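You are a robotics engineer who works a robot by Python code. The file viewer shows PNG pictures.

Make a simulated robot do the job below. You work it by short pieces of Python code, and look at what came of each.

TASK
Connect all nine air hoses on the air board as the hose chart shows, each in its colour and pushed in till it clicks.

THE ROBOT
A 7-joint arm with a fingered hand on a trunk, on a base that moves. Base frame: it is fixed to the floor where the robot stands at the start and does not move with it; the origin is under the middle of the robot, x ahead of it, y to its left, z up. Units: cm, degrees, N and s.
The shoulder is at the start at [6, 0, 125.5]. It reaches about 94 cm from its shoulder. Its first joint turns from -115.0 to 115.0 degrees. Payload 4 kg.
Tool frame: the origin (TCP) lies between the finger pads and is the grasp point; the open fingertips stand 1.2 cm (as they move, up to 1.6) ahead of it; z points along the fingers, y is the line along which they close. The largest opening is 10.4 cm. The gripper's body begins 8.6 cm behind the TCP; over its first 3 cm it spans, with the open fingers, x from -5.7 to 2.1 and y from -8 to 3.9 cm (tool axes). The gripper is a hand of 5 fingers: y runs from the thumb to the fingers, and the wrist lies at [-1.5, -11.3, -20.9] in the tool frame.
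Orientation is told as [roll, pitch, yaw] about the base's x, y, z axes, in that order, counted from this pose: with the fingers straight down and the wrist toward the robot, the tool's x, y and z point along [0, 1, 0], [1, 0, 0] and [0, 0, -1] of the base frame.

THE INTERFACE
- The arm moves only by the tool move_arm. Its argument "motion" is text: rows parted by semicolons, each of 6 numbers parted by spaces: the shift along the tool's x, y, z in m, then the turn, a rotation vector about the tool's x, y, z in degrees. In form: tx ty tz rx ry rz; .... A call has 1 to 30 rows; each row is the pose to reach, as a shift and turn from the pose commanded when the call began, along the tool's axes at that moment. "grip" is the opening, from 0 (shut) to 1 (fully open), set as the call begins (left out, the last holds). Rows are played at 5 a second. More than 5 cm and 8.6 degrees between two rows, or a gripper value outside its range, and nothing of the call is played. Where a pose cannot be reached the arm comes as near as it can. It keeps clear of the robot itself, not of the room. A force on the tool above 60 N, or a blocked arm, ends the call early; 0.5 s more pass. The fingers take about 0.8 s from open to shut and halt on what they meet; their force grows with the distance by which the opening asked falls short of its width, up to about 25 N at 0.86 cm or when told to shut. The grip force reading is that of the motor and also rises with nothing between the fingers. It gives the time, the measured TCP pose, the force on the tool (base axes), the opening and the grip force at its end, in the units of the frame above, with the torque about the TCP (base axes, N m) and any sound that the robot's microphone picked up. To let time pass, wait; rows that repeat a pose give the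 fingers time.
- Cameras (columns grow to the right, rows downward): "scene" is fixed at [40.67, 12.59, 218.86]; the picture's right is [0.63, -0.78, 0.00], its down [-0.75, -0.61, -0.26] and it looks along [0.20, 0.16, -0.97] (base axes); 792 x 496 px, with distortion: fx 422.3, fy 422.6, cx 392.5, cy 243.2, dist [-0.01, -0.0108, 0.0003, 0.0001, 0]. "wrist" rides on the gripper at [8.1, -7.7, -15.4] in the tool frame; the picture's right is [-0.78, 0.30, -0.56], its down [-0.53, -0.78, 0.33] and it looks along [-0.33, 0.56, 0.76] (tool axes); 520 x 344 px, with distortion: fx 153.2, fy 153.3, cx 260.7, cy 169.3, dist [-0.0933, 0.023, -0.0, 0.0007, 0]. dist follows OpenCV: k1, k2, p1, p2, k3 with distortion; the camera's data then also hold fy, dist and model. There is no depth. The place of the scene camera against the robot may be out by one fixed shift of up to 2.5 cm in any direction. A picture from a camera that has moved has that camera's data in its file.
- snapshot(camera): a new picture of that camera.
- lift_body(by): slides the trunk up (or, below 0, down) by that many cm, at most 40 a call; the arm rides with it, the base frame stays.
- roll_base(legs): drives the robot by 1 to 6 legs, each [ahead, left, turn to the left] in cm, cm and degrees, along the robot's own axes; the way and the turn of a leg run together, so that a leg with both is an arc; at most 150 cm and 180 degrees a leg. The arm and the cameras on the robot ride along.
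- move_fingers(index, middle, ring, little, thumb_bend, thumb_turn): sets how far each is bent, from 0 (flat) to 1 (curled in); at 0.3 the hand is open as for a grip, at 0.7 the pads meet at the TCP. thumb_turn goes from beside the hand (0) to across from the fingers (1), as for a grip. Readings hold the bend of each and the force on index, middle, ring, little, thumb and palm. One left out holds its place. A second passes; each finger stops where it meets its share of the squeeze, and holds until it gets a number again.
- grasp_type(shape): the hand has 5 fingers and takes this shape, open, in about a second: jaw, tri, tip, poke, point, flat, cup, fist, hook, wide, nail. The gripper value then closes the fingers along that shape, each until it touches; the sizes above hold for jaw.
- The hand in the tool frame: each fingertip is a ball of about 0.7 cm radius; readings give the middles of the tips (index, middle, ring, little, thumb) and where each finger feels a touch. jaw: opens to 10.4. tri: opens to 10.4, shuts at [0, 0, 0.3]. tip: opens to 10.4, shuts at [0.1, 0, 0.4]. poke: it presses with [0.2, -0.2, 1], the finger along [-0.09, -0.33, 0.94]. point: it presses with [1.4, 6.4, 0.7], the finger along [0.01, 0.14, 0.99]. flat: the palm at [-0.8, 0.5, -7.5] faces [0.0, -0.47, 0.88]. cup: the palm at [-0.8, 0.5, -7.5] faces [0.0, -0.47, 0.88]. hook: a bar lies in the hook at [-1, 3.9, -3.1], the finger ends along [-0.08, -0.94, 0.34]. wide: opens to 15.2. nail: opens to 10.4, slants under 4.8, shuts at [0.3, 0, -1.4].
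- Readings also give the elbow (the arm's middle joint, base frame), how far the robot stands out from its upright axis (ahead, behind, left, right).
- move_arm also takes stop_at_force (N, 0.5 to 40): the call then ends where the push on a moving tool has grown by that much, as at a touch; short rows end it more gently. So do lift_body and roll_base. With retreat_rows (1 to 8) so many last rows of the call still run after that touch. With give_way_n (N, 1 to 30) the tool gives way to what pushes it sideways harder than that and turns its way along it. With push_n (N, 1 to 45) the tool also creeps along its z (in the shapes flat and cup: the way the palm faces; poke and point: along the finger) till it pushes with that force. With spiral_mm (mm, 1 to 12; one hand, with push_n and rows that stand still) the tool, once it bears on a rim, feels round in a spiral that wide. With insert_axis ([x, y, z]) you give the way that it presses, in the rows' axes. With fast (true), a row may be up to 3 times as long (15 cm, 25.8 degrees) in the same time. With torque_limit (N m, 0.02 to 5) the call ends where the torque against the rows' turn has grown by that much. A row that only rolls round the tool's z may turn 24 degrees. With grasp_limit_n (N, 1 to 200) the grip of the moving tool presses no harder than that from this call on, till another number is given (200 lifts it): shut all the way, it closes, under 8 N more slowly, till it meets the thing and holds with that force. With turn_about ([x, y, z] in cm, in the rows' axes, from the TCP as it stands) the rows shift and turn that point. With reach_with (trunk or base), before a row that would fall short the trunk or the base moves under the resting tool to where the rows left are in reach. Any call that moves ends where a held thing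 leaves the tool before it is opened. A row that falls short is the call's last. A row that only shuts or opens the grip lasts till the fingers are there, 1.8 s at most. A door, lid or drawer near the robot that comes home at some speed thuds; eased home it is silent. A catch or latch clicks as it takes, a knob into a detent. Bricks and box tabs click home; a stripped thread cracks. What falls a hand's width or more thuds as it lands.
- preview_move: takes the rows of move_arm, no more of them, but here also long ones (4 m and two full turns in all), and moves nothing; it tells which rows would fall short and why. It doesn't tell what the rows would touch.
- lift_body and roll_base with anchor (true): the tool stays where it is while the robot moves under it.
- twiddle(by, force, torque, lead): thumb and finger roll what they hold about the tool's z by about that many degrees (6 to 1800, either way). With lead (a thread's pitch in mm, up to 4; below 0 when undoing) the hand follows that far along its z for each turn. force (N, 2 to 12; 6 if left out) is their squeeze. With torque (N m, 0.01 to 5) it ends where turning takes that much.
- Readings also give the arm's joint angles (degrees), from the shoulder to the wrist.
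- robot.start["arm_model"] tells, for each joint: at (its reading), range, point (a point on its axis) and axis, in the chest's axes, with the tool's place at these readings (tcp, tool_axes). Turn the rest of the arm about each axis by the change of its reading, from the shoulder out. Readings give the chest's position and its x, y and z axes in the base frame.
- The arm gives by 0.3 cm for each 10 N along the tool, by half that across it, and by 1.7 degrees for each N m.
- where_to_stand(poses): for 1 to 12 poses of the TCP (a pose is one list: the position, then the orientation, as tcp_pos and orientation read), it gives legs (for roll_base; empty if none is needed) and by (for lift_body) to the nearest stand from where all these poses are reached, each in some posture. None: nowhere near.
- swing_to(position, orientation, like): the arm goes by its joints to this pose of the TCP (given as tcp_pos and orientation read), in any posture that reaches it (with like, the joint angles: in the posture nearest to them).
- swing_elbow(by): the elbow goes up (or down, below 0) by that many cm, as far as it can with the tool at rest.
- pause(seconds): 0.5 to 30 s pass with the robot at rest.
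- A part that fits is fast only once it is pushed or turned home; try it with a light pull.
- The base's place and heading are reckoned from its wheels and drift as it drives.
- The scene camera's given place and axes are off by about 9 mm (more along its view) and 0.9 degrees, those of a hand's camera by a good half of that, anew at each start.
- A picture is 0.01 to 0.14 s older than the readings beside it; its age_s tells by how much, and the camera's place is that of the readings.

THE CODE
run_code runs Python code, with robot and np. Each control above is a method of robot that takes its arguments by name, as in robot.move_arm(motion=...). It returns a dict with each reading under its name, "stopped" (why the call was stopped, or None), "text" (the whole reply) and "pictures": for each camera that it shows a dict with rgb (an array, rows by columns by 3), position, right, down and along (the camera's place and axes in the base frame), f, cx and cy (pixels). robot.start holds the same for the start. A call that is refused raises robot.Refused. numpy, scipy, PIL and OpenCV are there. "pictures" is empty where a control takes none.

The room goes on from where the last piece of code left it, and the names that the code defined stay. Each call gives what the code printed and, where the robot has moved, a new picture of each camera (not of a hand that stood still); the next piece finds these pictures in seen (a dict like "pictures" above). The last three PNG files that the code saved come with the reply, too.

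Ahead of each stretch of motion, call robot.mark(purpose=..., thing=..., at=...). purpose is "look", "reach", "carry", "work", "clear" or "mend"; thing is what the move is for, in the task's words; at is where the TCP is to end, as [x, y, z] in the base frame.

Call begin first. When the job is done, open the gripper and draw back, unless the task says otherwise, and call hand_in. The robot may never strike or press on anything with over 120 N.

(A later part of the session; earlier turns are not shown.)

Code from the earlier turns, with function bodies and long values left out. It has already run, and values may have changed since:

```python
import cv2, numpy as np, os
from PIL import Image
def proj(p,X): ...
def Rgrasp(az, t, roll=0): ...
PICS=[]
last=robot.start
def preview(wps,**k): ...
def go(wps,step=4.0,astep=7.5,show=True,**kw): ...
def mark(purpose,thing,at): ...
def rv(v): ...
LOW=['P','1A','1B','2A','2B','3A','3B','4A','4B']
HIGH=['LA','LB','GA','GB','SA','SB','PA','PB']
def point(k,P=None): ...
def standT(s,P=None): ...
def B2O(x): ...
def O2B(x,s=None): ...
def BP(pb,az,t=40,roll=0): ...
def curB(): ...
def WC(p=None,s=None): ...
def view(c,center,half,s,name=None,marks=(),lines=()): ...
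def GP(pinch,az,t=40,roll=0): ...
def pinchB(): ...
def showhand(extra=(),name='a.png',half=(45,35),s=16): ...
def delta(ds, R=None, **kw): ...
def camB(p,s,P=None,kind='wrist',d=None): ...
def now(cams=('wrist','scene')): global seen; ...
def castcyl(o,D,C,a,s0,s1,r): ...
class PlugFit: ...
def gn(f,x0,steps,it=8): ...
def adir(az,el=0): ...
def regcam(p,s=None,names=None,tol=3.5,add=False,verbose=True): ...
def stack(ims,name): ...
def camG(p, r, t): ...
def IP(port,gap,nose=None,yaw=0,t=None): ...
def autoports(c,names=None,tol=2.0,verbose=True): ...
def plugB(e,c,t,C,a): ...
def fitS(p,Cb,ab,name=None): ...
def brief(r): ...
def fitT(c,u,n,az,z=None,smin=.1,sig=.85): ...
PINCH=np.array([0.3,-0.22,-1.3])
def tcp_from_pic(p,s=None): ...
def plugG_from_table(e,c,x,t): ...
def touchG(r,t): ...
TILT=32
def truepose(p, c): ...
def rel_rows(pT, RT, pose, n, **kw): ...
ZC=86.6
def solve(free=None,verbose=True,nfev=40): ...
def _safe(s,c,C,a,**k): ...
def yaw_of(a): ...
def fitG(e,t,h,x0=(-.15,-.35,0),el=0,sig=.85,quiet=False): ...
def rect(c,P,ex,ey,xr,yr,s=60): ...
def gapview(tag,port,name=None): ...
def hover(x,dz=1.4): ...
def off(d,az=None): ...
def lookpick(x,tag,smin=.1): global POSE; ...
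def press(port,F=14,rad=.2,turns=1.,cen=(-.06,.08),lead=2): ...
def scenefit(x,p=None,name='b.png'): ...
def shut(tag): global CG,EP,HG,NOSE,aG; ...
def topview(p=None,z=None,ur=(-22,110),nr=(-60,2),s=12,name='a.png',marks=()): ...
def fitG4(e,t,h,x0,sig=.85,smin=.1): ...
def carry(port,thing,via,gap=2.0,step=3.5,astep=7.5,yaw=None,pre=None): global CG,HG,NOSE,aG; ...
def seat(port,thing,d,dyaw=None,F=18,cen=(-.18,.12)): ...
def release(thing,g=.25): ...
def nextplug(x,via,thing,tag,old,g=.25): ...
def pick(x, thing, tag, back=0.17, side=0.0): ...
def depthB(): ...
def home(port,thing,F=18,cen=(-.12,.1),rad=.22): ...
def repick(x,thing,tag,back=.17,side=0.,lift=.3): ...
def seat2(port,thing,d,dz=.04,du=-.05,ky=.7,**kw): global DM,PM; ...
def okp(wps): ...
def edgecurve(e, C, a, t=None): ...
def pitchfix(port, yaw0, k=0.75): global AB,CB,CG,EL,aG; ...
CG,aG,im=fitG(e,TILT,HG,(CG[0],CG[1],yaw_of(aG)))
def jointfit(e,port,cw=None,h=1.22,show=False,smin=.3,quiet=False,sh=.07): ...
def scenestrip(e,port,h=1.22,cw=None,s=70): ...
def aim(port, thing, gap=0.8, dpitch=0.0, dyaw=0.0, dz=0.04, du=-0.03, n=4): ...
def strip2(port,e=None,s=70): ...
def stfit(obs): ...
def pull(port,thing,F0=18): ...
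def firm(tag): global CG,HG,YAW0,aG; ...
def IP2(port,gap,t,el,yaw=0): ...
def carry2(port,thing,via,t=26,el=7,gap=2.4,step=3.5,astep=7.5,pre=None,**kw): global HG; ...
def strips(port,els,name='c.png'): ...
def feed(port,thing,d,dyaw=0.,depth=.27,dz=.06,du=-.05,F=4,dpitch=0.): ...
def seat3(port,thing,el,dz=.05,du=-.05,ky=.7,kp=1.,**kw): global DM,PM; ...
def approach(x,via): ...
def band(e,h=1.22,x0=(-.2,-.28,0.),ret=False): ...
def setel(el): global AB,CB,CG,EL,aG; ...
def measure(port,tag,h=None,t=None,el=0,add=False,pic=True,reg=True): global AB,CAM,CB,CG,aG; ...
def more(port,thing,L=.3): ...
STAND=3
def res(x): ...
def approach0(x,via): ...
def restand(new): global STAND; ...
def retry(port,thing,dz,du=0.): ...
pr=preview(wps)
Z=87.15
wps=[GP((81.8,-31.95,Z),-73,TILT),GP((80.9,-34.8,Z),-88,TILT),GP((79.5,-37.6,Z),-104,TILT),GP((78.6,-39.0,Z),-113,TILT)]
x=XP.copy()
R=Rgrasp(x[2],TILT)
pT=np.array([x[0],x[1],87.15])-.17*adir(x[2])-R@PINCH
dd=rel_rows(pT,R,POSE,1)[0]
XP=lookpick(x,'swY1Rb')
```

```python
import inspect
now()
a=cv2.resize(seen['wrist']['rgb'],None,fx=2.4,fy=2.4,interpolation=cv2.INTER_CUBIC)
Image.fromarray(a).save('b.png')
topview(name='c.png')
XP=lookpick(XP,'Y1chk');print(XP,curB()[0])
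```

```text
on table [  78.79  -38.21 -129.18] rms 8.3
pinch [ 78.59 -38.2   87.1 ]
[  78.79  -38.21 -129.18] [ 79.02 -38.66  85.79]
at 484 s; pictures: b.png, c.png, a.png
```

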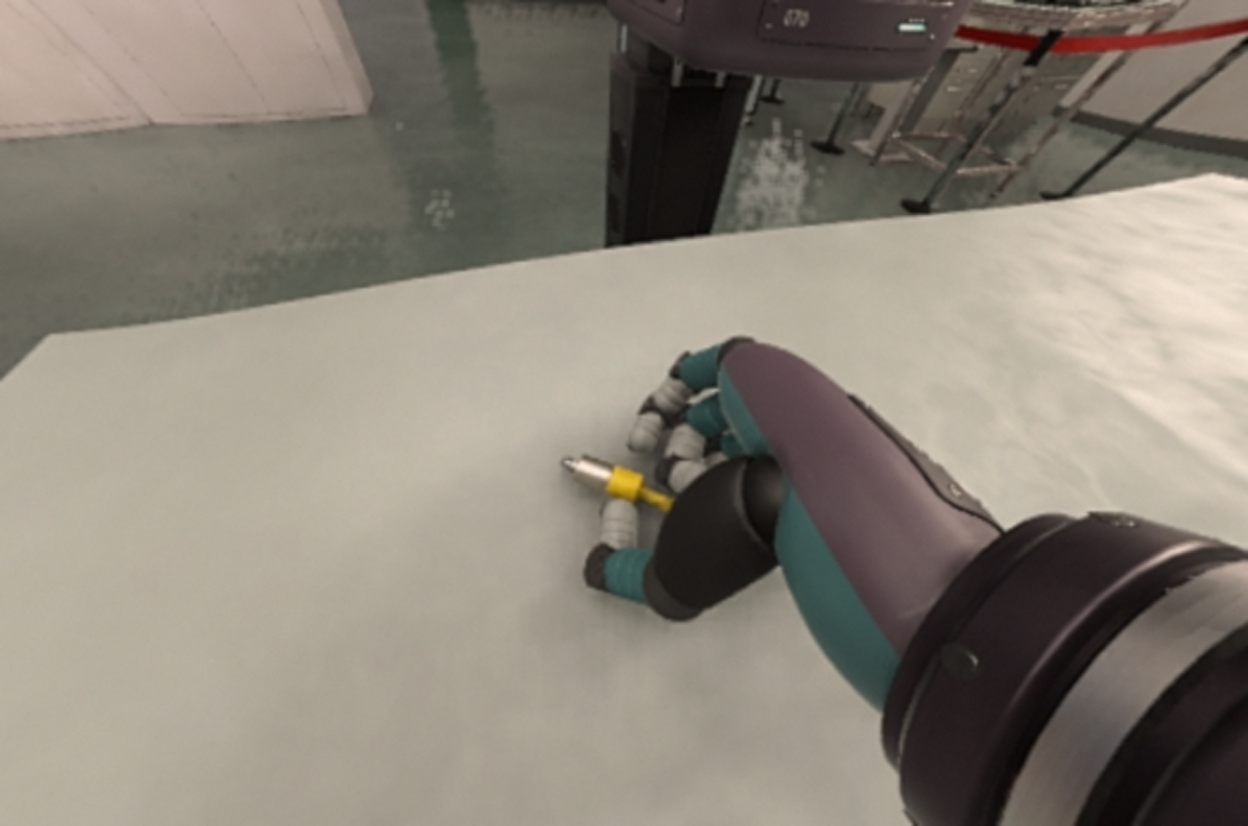

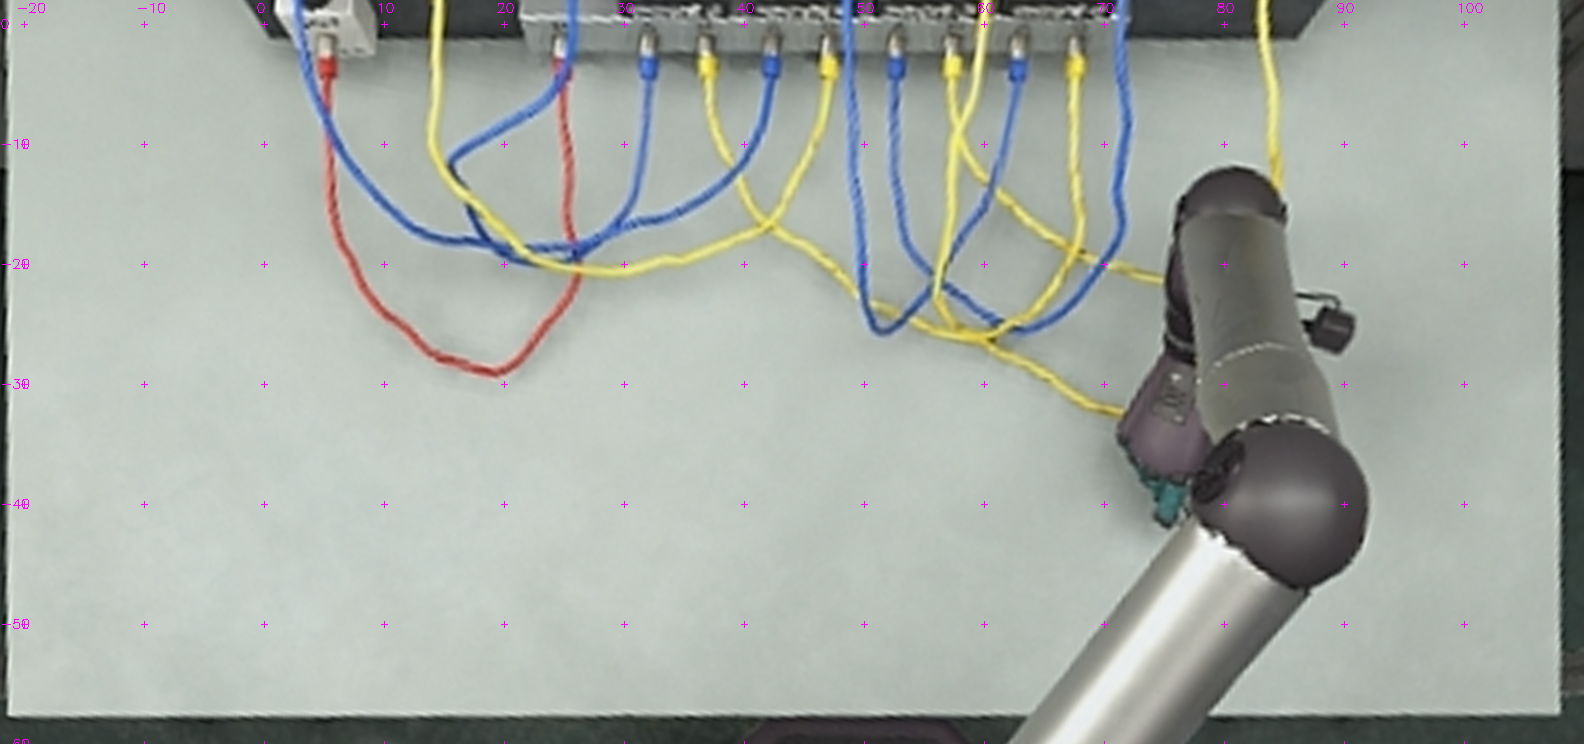

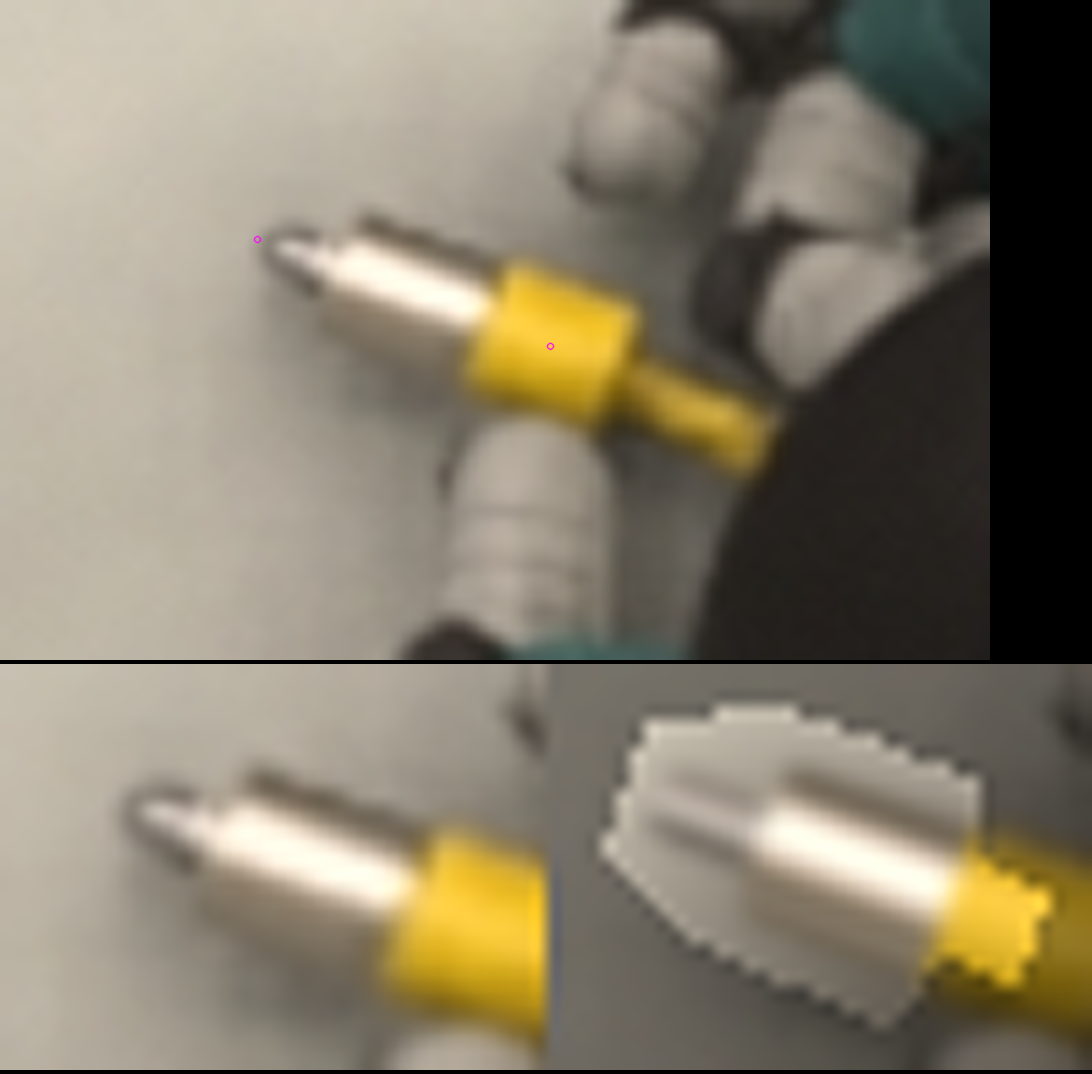

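```python
TH='yellow hose from 1B for GRIP B'
ok=pick(XP,TH,'gripY1R');print(ok,CG,aG,yaw_of(aG))
YAW0=yaw_of(aG)
```

```text
corr [ 0.05  0.09 -0.33 -0.01  0.06 -2.61]
t=485.4 | stopped=None | width=2.7 | grasp_force=0.1 | finger forces=[1.9, 0.0, 0.1, 0.1, 2.9, 0.1] | joint angles=[33.6, 69.4, 19.0, 67.0, 150.6, -94.6, 41.0] {'touch': [[-0.31, 2.25, -0.77], None, None, None, [-0.17, -2.28, -0.77]]}
   tcpB [ 79.06 -38.48  85.34] F(u,n,z) [-0.78 -0.63  5.1 ] mean [-0.16 -0.32  5.39] T [0.02 0.01 0.01]
t=486.7 | stopped=None | width=0.89 | grasp_force=7.3 | finger forces=[6.9, 0.0, 0.0, 0.0, 6.1, 0.1] | joint angles=[33.6, 69.4, 19.0, 67.0, 150.6, -94.6, 41.0] {'touch': [[0.17, 0.58, -1.15], None, None, None, [0.15, -1.02, -1.35]]}
   tcpB [ 79.07 -38.49  85.33] F(u,n,z) [-0.52  0.48  4.3 ] mean [0.41 0.37 3.46] T [ 0.01  0.06 -0.02]
touchG [-0.22 -0.53  1.14] [0.38, 0.98, -1.39] [0.22, -1.42, -1.45]
h 1.269999999999996 1.1924236012364207
in hand C [-0.28 -0.28  1.19] yaw -0.6 nose [-0.24  2.95  1.19] rms 8.6
True [-0.28 -0.28  1.19] [0.01 1.   0.  ] -0.6498390883295891
at 487 s; pictures: scene, wrist, b.png
```

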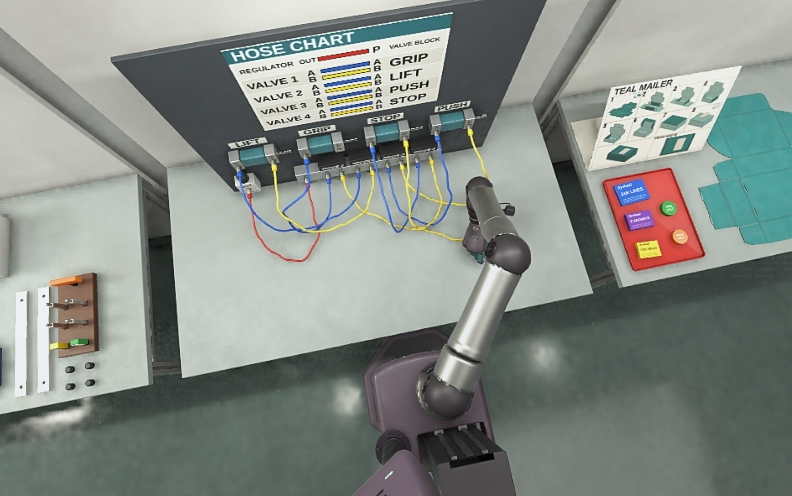

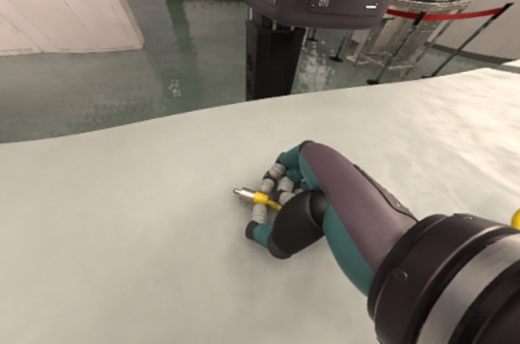

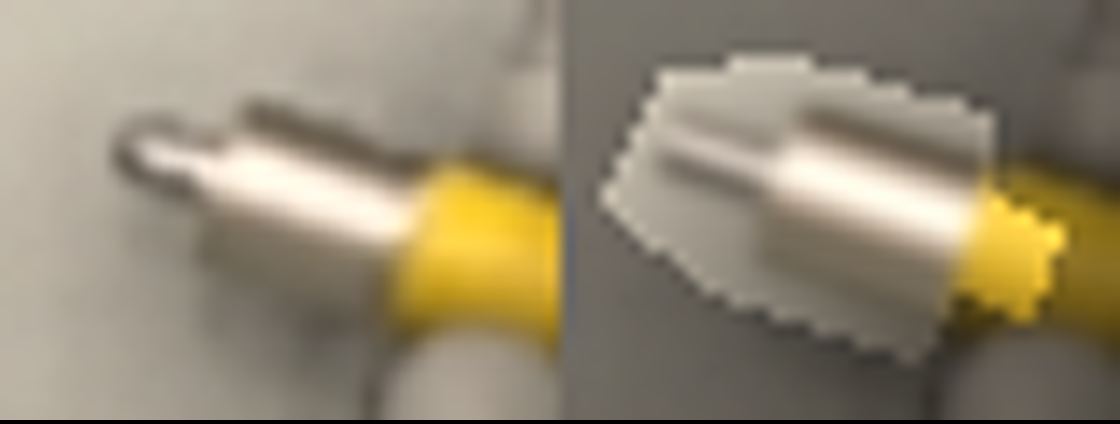

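```python
via=[BP((67,-44,100),-96,TILT),BP((49,-37,107),-42,TILT),BP((39.3,-21,110),-4,30)]
d=carry2('GB',TH,via,t=27.5,el=6,grasp_limit_n=25,pre=[off((-.7,-1,2.5)),off((-2.5,-3,5.5),-124)])
if d is not None: strips('GB',(0,5,10))
```

```text
23 every row is in reach
fingertips at the last pose, as now bent (base frame): [[72.4, 54.5, 109.5], [69.6, 53.3, 112.1], [68.2, 52.0, 112.0], [67.3, 51.1, 112.0], [70.4, 55.9, 109.6]]
t=492.7 | stopped=None | width=0.59 | grasp_force=11.3 | finger forces=[11.3, 0.0, 0.0, 0.0, 10.9, 0.1] | joint angles=[-6.2, 54.2, 43.9, 61.9, 100.6, -88.7, -30.2] {'touch': [[0.53, 0.54, -1.16], None, None, None, [0.34, -0.79, -1.31]]}
   tcpB [ 38.29 -10.31 108.14] F(u,n,z) [-0.09 -0.2  -0.6 ] mean  T [ 0.   -0.02 -0.01]
   miss [-0.24 -0.25  0.06] 0.61
touchG [-0.12 -0.29  1.28]
GB [ 0.24 -0.51] 6.7 ok; 
   reg d [-0.05  0.   -0.02 -0.    0.03  0.01] rms 0.01 1
band [-0.23 -0.27 -0.42] yaw -0.6 pitch -4.1 nose [ 37.97  -7.34 109.15]
port-nose [0.37 2.73 0.24]
apparent turn since grip 0.2
band [-0.23 -0.27 -0.42] yaw -0.6 pitch -4.1 nose [ 37.97  -7.34 109.15]
band [-0.23 -0.23 -0.42] yaw 1.7 pitch 1.0 nose [ 37.84  -7.3  109.43]
band [-0.23 -0.19 -0.42] yaw 4.0 pitch 6.2 nose [ 37.72  -7.28 109.72]
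at 493 s; pictures: scene, wrist, a.png, c.png
```

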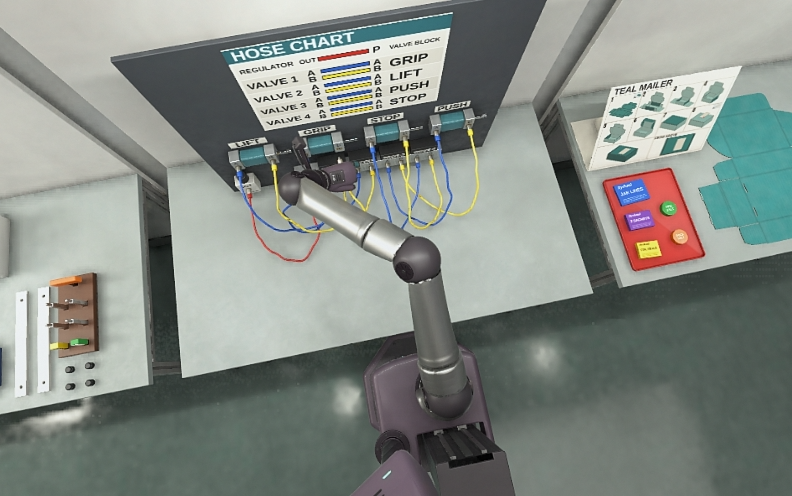

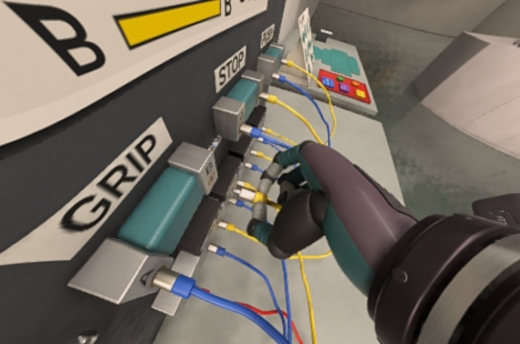

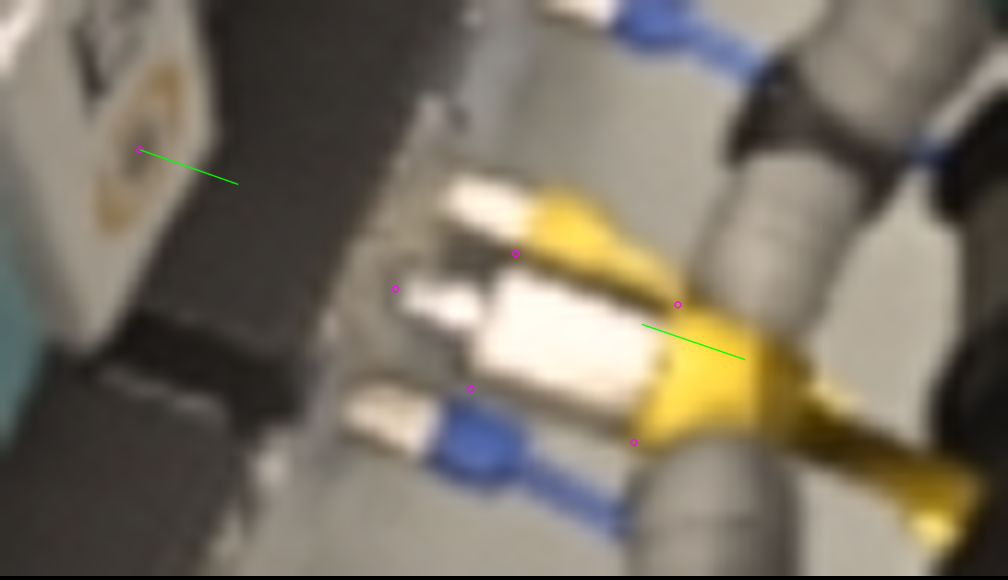

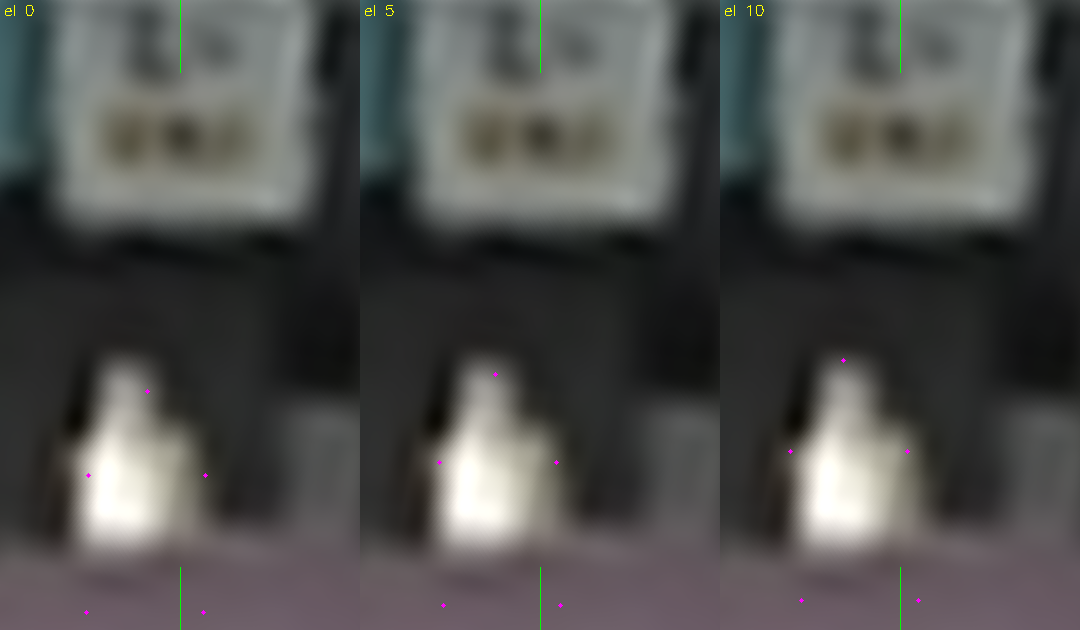

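```python
ok=seat3('GB',TH,6.5,kp=.7,ky=.7,dz=0);print(ok)
```

```text
band [-0.23 -0.22 -0.42] yaw 2.4 pitch 2.5 nose [ 37.81  -7.29 109.52]
d [ 0.53  2.67 -0.14] tilt 28.0 dpitch -1.8
t=494.8 | stopped=None | width=0.6 | grasp_force=19.6 | finger forces=[14.7, 0.0, 0.0, 0.0, 13.5, 0.1] | joint angles=[-8.5, 59.2, 42.9, 50.5, 100.5, -91.0, -36.8] {'touch': [[0.7, 0.45, -0.94], None, None, None, [0.58, -0.85, -1.09]]}
   tcpB [ 39.01  -7.48 108.16] F(u,n,z) [ 1.82 -3.54 -1.1 ] mean  T [0.05 0.04 0.  ]
depth 0.22 Fn 3.5 net 0.11
CHECK entry
False
at 495 s; pictures: scene, wrist, a.png
```

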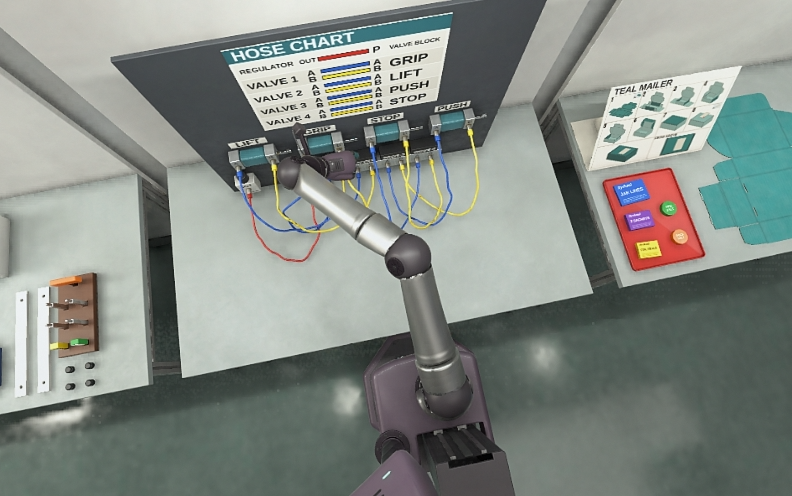

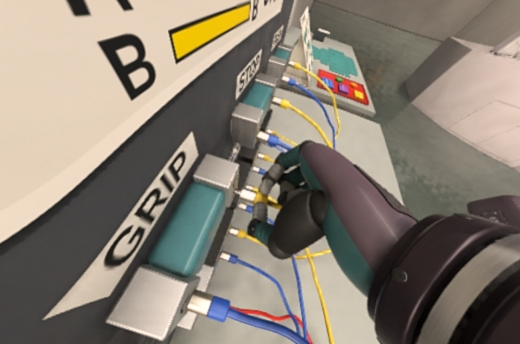

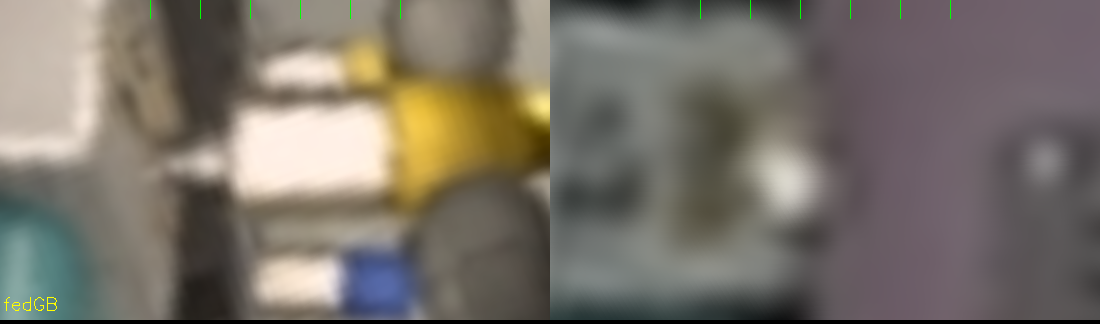

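```python
w=seen['wrist']['rgb']
Image.fromarray(cv2.resize(w[150:230,200:310],None,fx=11,fy=11,interpolation=cv2.INTER_CUBIC)).save('b.png')
s=seen['scene']['rgb']
Image.fromarray(cv2.resize(s[125:175,305:375],None,fx=14,fy=14,interpolation=cv2.INTER_CUBIC)).save('c.png')
print(curB(),point('GB'))
```

```text
(array([ 39.01,  -7.48, 108.16]), array([[ 0.03,  1.  ,  0.02],
       [ 0.9 , -0.03,  0.44],
       [ 0.44,  0.  , -0.9 ]])) [ 38.34  -4.62 109.38]
at 495 s; pictures: b.png, c.png
```

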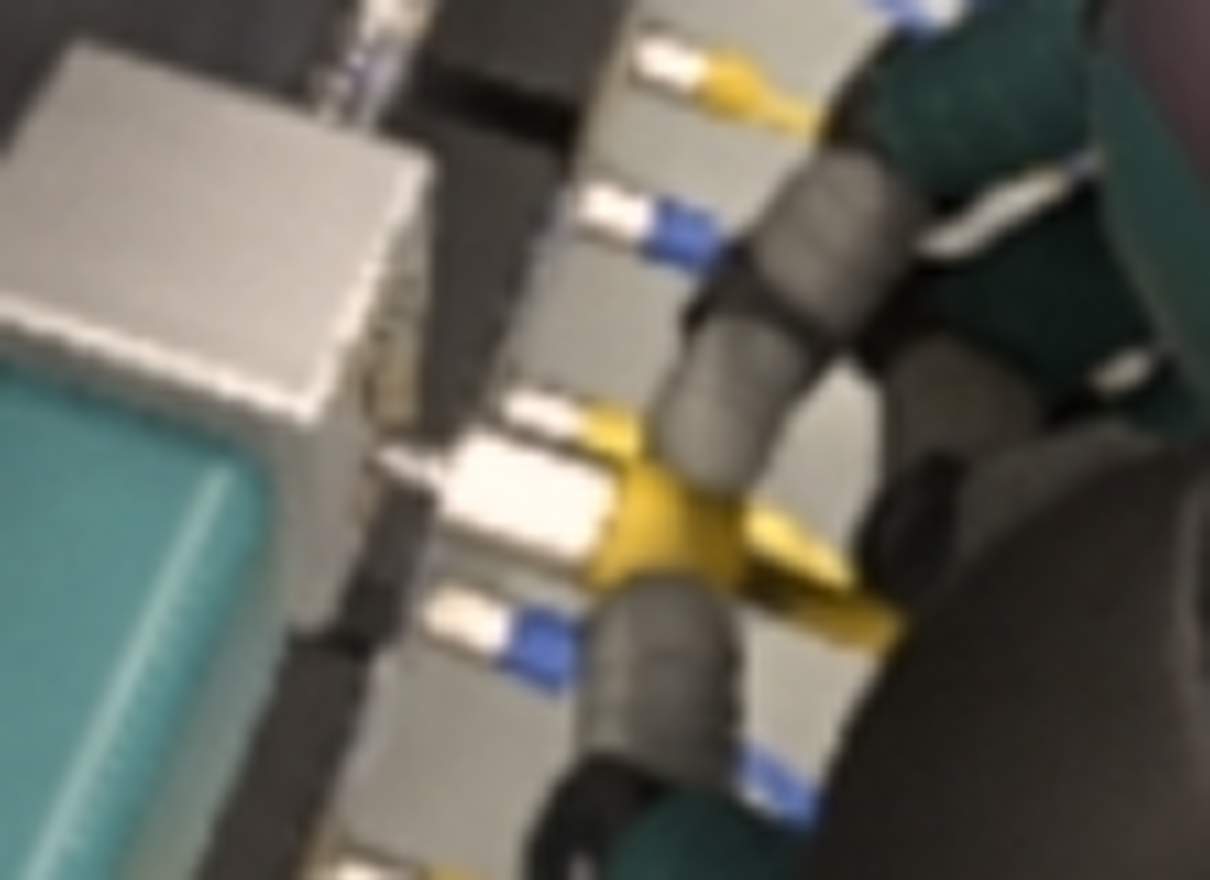

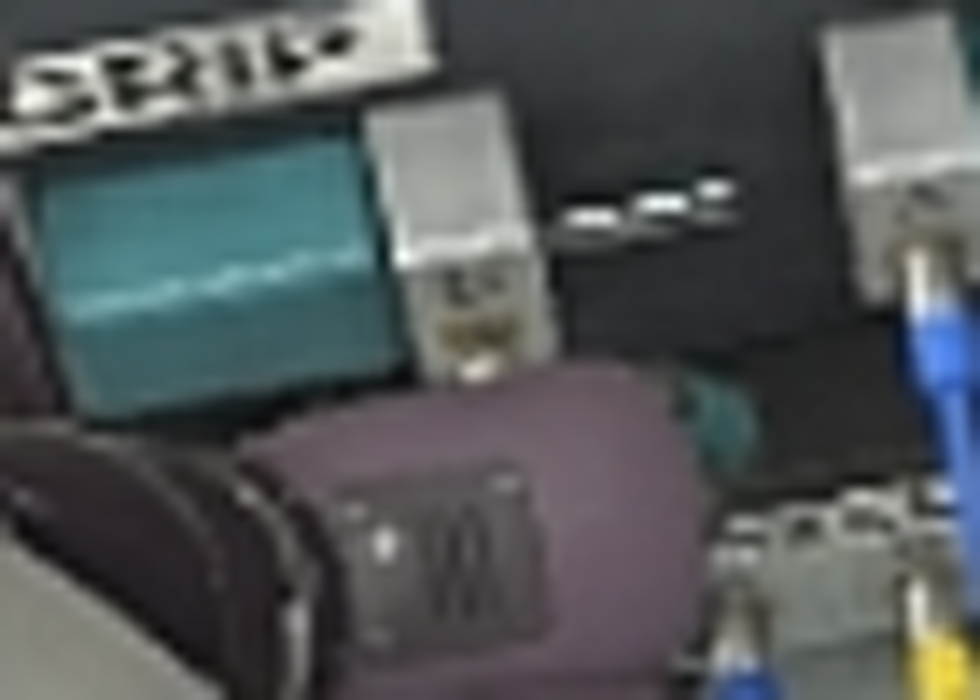

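```python
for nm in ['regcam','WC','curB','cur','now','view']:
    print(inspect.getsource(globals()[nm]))
def ovl(e):
    c=WC(e['pics']['wrist'])
    ks=list(LOW)+list(HIGH)
    pts=[point(k) for k in ks]+[point(k)-[0,2.3,0] for k in ks]
    return view(c,(235,190),(70,130),5,None,marks=list(proj(c,pts)))
e0=[x for x in PICS if x['tag']=='preGB'][-1];e1=[x for x in PICS if x['tag']=='fedGB'][-1]
Image.fromarray(np.hstack([ovl(e0),ovl(e1)])).save('a.png')
for e in (e0,e1): print({k:e['r'][k] for k in e['r'] if k not in('pictures','text')})
```

```text
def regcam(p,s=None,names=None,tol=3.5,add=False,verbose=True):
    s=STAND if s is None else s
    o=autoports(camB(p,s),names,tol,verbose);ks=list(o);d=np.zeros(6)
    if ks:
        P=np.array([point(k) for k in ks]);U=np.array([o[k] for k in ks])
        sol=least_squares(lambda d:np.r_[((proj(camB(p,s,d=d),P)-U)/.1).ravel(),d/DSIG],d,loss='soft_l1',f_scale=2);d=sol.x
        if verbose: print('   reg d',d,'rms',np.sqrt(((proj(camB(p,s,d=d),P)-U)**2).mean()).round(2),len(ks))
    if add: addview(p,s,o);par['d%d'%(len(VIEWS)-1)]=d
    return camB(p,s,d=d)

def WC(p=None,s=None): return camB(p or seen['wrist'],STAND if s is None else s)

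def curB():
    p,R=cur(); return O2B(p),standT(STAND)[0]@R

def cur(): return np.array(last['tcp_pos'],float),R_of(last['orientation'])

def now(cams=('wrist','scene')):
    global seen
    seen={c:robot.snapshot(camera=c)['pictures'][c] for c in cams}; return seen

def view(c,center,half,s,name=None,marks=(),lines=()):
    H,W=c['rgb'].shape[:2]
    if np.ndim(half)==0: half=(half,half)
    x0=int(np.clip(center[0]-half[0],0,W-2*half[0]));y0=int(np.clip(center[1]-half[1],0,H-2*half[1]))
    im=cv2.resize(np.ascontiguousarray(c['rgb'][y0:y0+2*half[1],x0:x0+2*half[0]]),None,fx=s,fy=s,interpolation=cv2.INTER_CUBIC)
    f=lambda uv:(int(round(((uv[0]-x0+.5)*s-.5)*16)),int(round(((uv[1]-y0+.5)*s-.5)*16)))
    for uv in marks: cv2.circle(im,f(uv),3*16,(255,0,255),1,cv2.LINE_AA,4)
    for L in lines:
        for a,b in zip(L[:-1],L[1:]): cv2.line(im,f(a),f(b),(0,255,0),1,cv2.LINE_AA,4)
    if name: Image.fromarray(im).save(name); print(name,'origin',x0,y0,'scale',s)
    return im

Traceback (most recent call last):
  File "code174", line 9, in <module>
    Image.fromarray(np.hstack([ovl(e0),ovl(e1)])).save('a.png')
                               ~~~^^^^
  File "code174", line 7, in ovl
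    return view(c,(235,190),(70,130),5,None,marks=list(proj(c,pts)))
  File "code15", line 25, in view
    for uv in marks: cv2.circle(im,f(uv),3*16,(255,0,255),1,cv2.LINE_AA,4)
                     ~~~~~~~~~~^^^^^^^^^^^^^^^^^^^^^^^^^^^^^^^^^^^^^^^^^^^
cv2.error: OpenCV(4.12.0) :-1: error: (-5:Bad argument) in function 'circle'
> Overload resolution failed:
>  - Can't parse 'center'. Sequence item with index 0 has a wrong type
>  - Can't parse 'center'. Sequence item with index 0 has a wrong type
at 495 s; pictures: none, as the robot has not moved
```

```python
def ovl(e):
    c=WC(e['pics']['wrist'])
    ks=list(LOW)+list(HIGH)
    pts=[point(k) for k in ks]+[point(k)-[0,2.3,0] for k in ks]
    uv=[p for p in proj(c,pts) if 0<p[0]<520 and 0<p[1]<344]
    return view(c,(235,190),(80,140),5,None,marks=uv)
Image.fromarray(np.hstack([ovl(e0),ovl(e1)])).save('a.png')
for e in (e0,e1): print({k:e['r'][k] for k in e['r'] if k not in('pictures','text')}); print({k:v for k,v in e['pics']['wrist'].items() if k!='rgb'})
```

```text
{'stopped': None, 't': 492.7, 'tcp_pos': [71.58, 55.43, 108.14], 'orientation': [28.0, -0.2, -39.1], 'contact_force': [-0.2, -0.1, -0.6], 'ft_torque': [-0.01, -0.02, -0.01], 'width': 0.59, 'grasp_force': 11.3, 'shape': 'nail', 'bend': [0.75, 1.0, 1.0, 1.0, 0.5, 1.0], 'finger forces': [11.3, 0.0, 0.0, 0.0, 10.9, 0.1], 'fingertips': [[0.55, 0.89, -1.34], [-0.87, -0.2, -5.93], [-2.49, -0.37, -6.56], [-3.68, -0.5, -7.12], [0.31, -1.33, -1.47]], 'touch': [[0.53, 0.54, -1.16], None, None, None, [0.34, -0.79, -1.31]], 'joint angles': [-6.2, 54.2, 43.9, 61.9, 100.6, -88.7, -30.2], 'elbow': [58.95, 19.63, 134.42], "joints allow a turn about the tool's z of": [240.0, -280.0], 'trunk travel left (down, up)': [-71.9, 27.1], 'robot x, y, heading': [39.36, -8.51,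 50.1], 'stands out': [70.6, 27.6, 33.8, 27.6], 'chest position': [39.15, -8.06, 113.95], 'chest axes': [[0.6429, 0.766, -0.002], [-0.766, 0.6429, -0.0013], [0.0003, 0.0024, 1.0]]}
{'position': array([ 65.46,  60.37, 125.66]), 'right': array([-0.36, -0.92,  0.13]), 'down': array([-0.8 ,  0.24, -0.55]), 'along': array([ 0.47, -0.3 , -0.83]), 'f': 153.2, 'cx': 260.7, 'cy': 169.3, 'fy': 153.3, 'dist': array([-0.09,  0.02, -0.  ,  0.  ,  0.  ]), 'model': 'radial', 'age_s': 0.098}
{'stopped': None, 't': 494.8, 'tcp_pos': [73.91, 57.19, 108.16], 'orientation': [25.9, -0.2, -40.6], 'contact_force': [-0.8, -3.9, -1.1], 'ft_torque': [0.06, 0.0, 0.0], 'width': 0.6, 'grasp_force': 19.6, 'shape': 'nail', 'bend': [0.75, 1.0, 1.0, 1.0, 0.5, 1.0], 'finger forces': [14.7, 0.0, 0.0, 0.0, 13.5, 0.1], 'fingertips': [[0.6, 0.96, -1.26], [-0.87, -0.2, -5.93], [-2.49, -0.37, -6.56], [-3.68, -0.5, -7.12], [0.31, -1.33, -1.47]], 'touch': [[0.7, 0.45, -0.94], None, None, None, [0.58, -0.85, -1.09]], 'joint angles': [-8.5, 59.2, 42.9, 50.5, 100.5, -91.0, -36.8], 'elbow': [58.52, 21.95, 131.93], "joints allow a turn about the tool's z of": [40.0, -240.0], 'trunk travel left (down, up)': [-71.9, 27.1], 'robot x, y, heading': [39.36, -8.51, 50.1], 'stands out': [73.7, 27.6, 33.7, 27.6], 'chest position': [39.13, -8.09, 113.95], 'chest axes': [[0.6429, 0.766, -0.0017], [-0.766, 0.6429, -0.0012], [0.0002, 0.0021, 1.0]]}
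{'position': array([ 68.23,  62.76, 125.44]), 'right': array([-0.39, -0.91,  0.16]), 'down': array([-0.81,  0.25, -0.53]), 'along': array([ 0.44, -0.34, -0.83]), 'f': 153.2, 'cx': 260.7, 'cy': 169.3, 'fy': 153.3, 'dist': array([-0.09,  0.02, -0.  ,  0.  ,  0.  ]), 'model': 'radial', 'age_s': 0.112}
at 495 s; pictures: a.png
```

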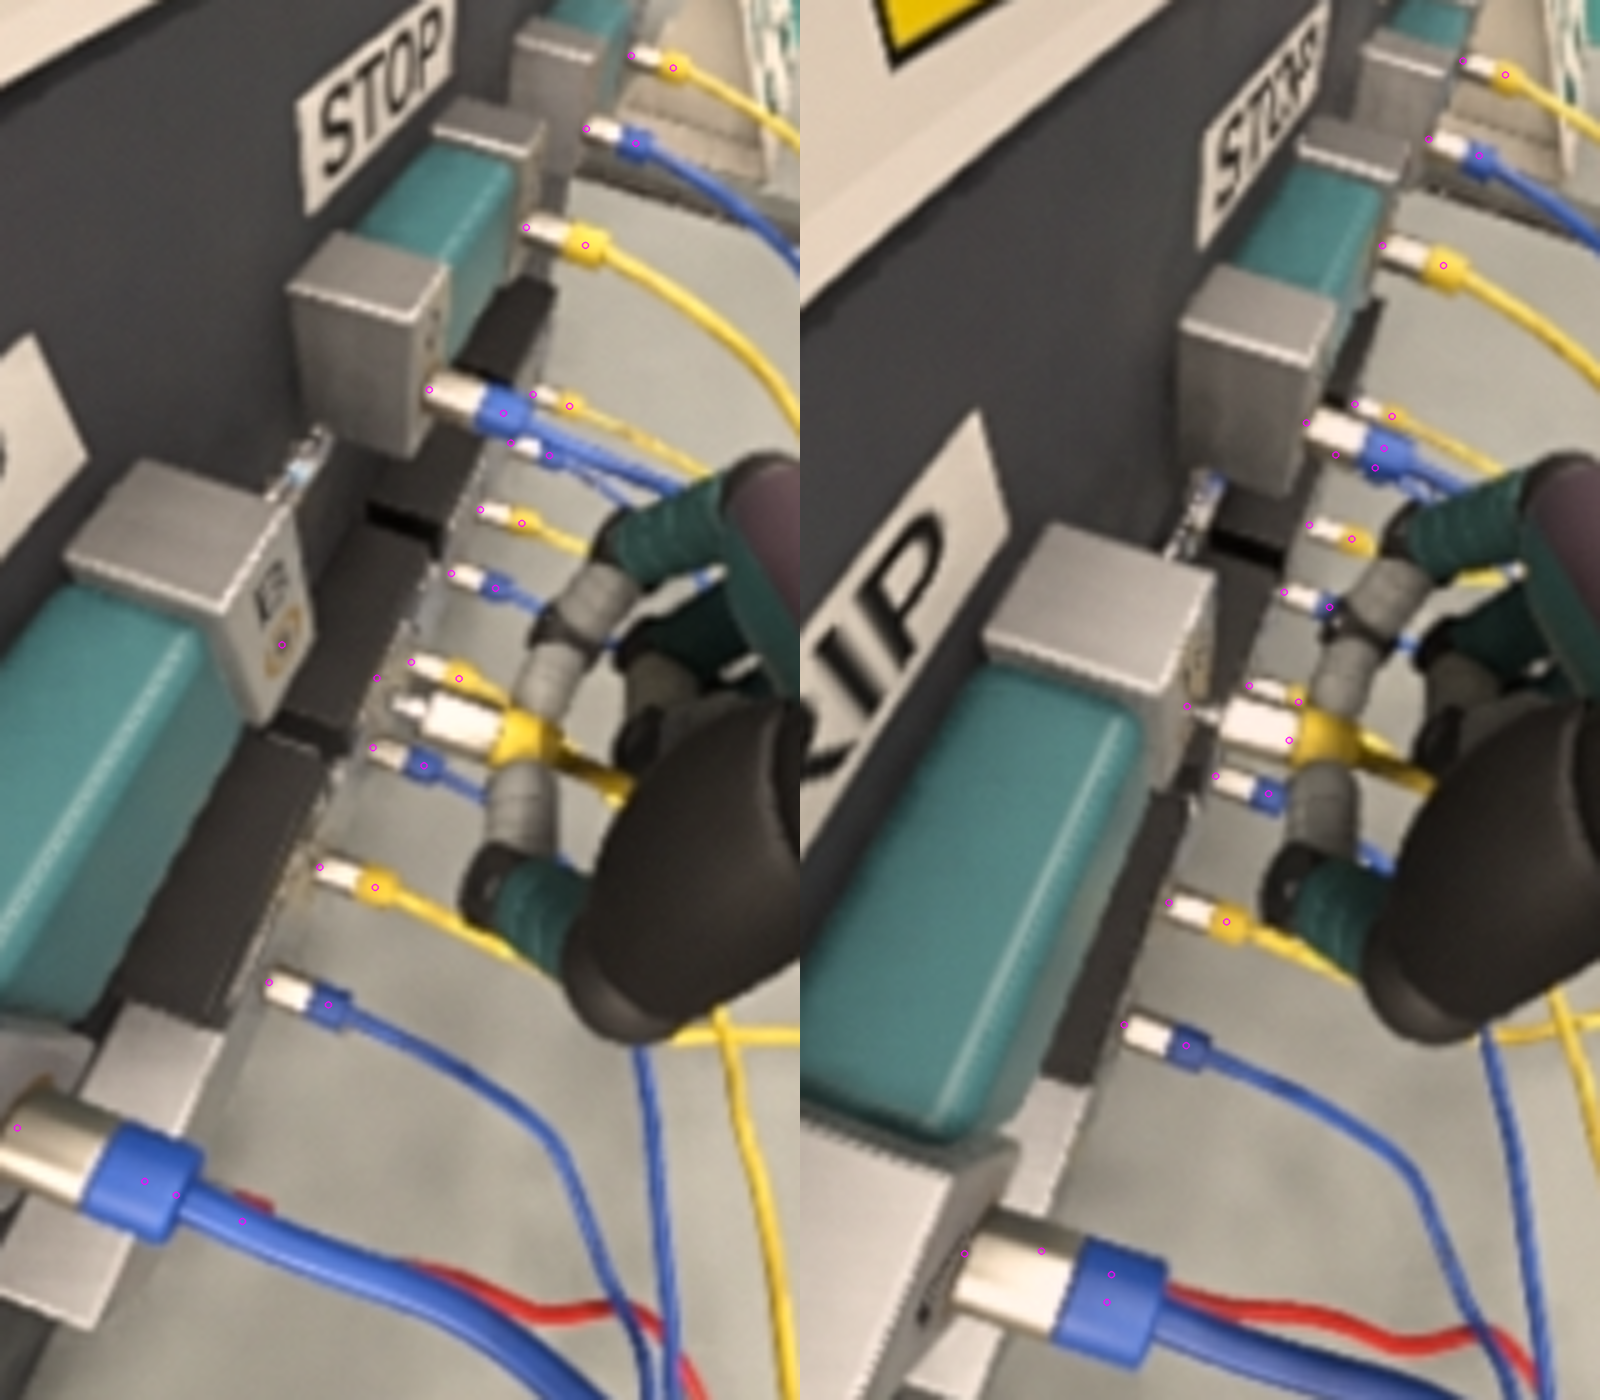

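```python
tags=[x['tag'] for x in PICS]
print([t for t in tags if t.startswith(('fed','press','pull'))])
ims=[]
for t in ('fedSB','fedLB','fedPB','fedSA','fedGB','pressPB'):
    if t in tags: ims.append(gapview(t,t[-2:]))
stack(ims,'a.png')
```

```text
['pull4A', 'pull4Ab', 'press1B', 'press1B', 'pull1B', 'press2B', 'press2B', 'pull2B', 'press3B', 'pull3B', 'press3A', 'pull3A', 'press2A', 'fed2A', 'press2A', 'pull2A', 'press4B', 'pull4B', 'press1A', 'pull1A', 'pressOUT', 'pullOUT', 'pressP', 'pullP', 'pressGA', 'pullGA', 'pressSB', 'pullSB', 'pressLA', 'pullLA', 'fedLB', 'fedLB', 'pressLB', 'pullLB', 'fedSA', 'fedSA', 'pressSA', 'pullSA', 'pressPA', 'pullPA', 'pressPB', 'pressPB', 'pullPB', 'pullPB2', 'fedGB']
at 495 s; pictures: a.png
```

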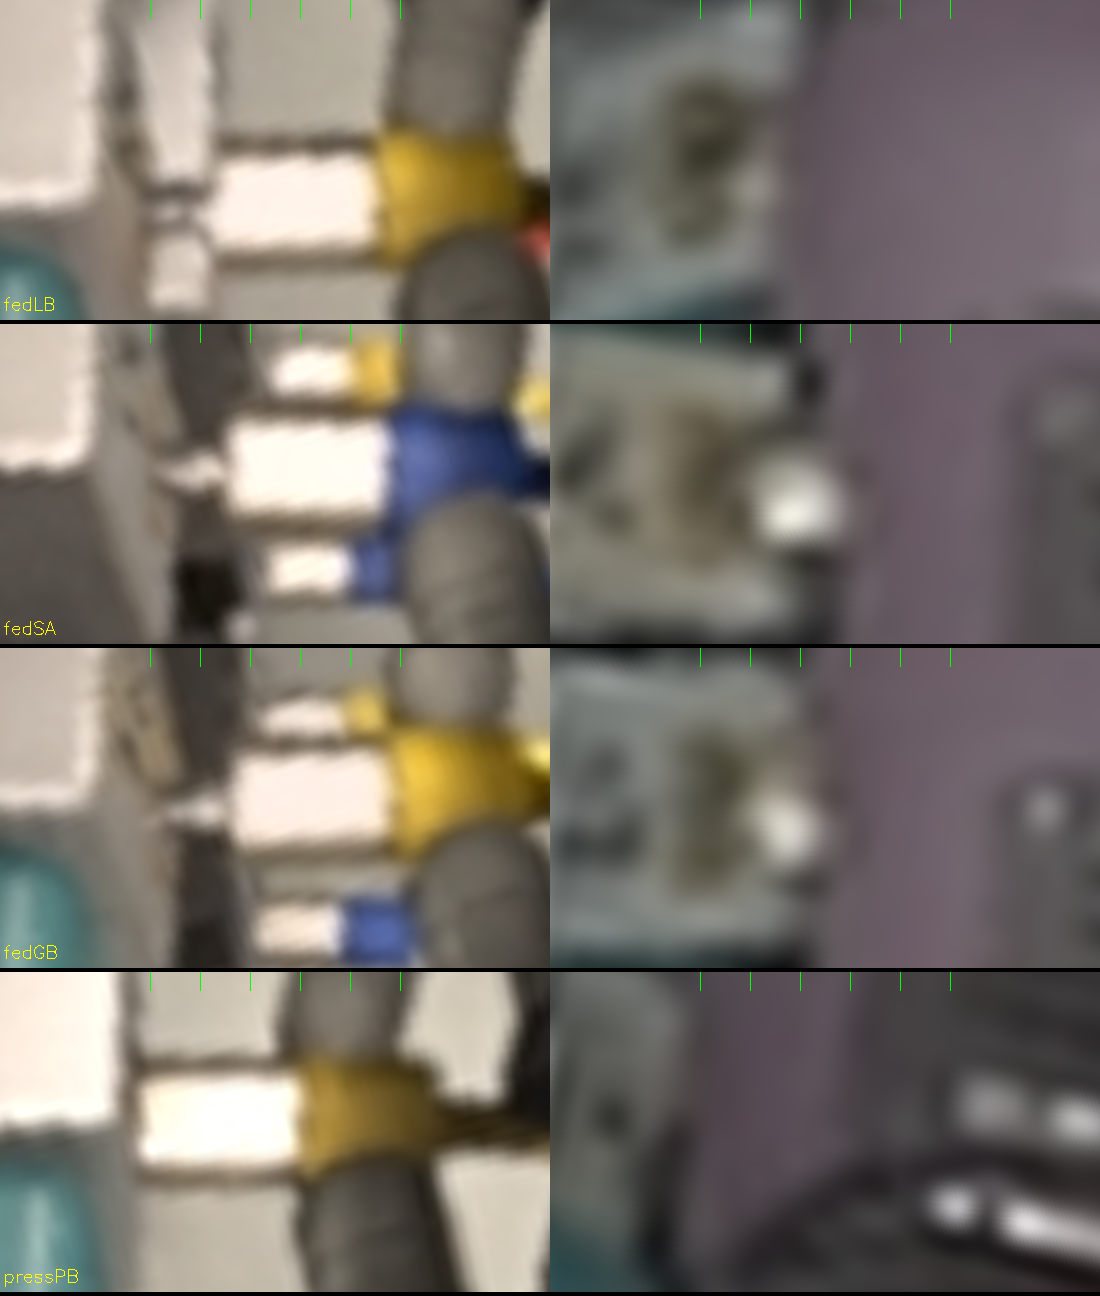

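```python
for x in PICS:
    if x['tag'][-2:] in ('SA','LB','GB','SB','PB','PA') :
        r=x['r'];s=x.get('stand',x.get('s',STAND))
        try:
            T=standT(s);pB=O2B(np.array(r['tcp_pos']),s) if 's' in inspect.signature(O2B).parameters else O2B(np.array(r['tcp_pos']))
        except Exception as ex: pB=ex
        print(x['tag'],r['t'],s,pB,r['orientation'],T[0]@np.array(r['contact_force']),r.get('heard'),r['stopped'])
fs=[x for x in PICS if x['tag']=='fedSA']
print(x.keys())
```

```text
preSB 348.3 5 [ 56.96 -10.15 107.99] [29.5, 0.0, -38.8] [ 0.37  0.17 -0.5 ] None None
pressSB 353.0 5 [ 57.3   -6.38 108.46] [27.3, 0.0, -38.6] [ -0.25 -12.14  -0.7 ] snap None
pullSB 354.7 5 [ 57.06  -6.59 108.41] [27.3, -0.1, -38.2] [ 0.18  2.97 -1.8 ] None None
preLB 389.5 5 [ 19.19 -10.01 108.03] [27.8, -0.1, -38.8] [-0.87 -1.47 -0.3 ] None None
fedLB 391.5 5 [ 19.21  -7.5  108.03] [24.9, -0.2, -41.5] [-0.59 -1.5  -0.3 ] None None
fedLB 392.5 5 [ 19.31  -7.32 108.19] [24.8, -0.2, -41.6] [-0.73 -5.47 -1.7 ] None None
pressLB 395.1 5 [ 19.25  -6.37 108.34] [24.8, -0.3, -41.6] [  0.88 -12.9   -1.5 ] snap None
pullLB 396.1 5 [ 19.17  -6.7  108.17] [25.0, -0.2, -41.3] [-2.09  6.27 -1.3 ] None None
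preSA 416.1 5 [ 47.82 -10.11 107.91] [27.7, 0.2, -38.5] [-0.5   0.62 -0.7 ] None None
fedSA 418.5 5 [ 48.03  -7.63 108.31] [26.6, 0.0, -40.1] [-0.11 -0.98  0.2 ] None stopped in row 7: the force on the tool changed by as much as was asked; the commanded pose now lies on the row's line, as far along as the tool got
fedSA 420.8 5 [ 48.06  -7.17 107.9 ] [26.6, 0.0, -40.1] [-1.4  -0.49 -0.1 ] None stopped in row 3: the force on the tool changed by as much as was asked; the commanded pose now lies on the row's line, as far along as the tool got
pressSA 423.5 5 [ 47.9   -6.44 108.33] [26.3, -0.1, -40.4] [  2.11 -12.68   0.1 ] snap None
pullSA 425.2 5 [ 47.85  -6.71 108.15] [26.4, 0.0, -40.0] [-1.75  6.8  -0.2 ] None None
prePA 439.3 5 [ 67.23  -9.97 108.15] [27.6, -0.1, -39.0] [ 0.94 -0.53 -0.4 ] None None
pressPA 444.2 5 [ 67.03  -6.44 108.34] [28.4, -0.1, -41.9] [ -0.12 -12.93  -0.1 ] snap None
pullPA 445.3 5 [ 66.95  -6.57 108.13] [28.5, -0.2, -41.6] [-1.29  7.18  0.  ] None None
prePB 463.1 5 [ 76.83 -10.42 107.96] [27.2, 0.1, -39.0] [-0.51 -0.8   0.2 ] None None
nearPB 464.3 5 [ 76.78  -9.13 108.21] [27.5, 0.2, -45.2] [-0.51 -0.16 -0.4 ] None None
pressPB 468.5 5 [ 77.01  -6.34 108.24] [27.3, 0.1, -45.6] [ -0.23 -13.92   0.  ] None None
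pressPB 471.1 5 [ 76.67  -6.15 108.4 ] [27.3, 0.1, -45.7] [  0.72 -15.72  -1.8 ] snap None
pullPB 472.3 5 [ 76.57  -6.46 108.29] [27.3, 0.3, -45.4] [ 2.03  1.63 -0.7 ] None None
preGB 492.7 5 [ 38.29 -10.31 108.14] [28.0, -0.2, -39.1] [-0.09 -0.2  -0.6 ] None None
fedGB 494.8 5 [ 39.01  -7.48 108.16] [25.9, -0.2, -40.6] [ 1.82 -3.54 -1.1 ] None None
dict_keys(['tag', 'pics', 'r'])
at 495 s; pictures: none, as the robot has not moved
```

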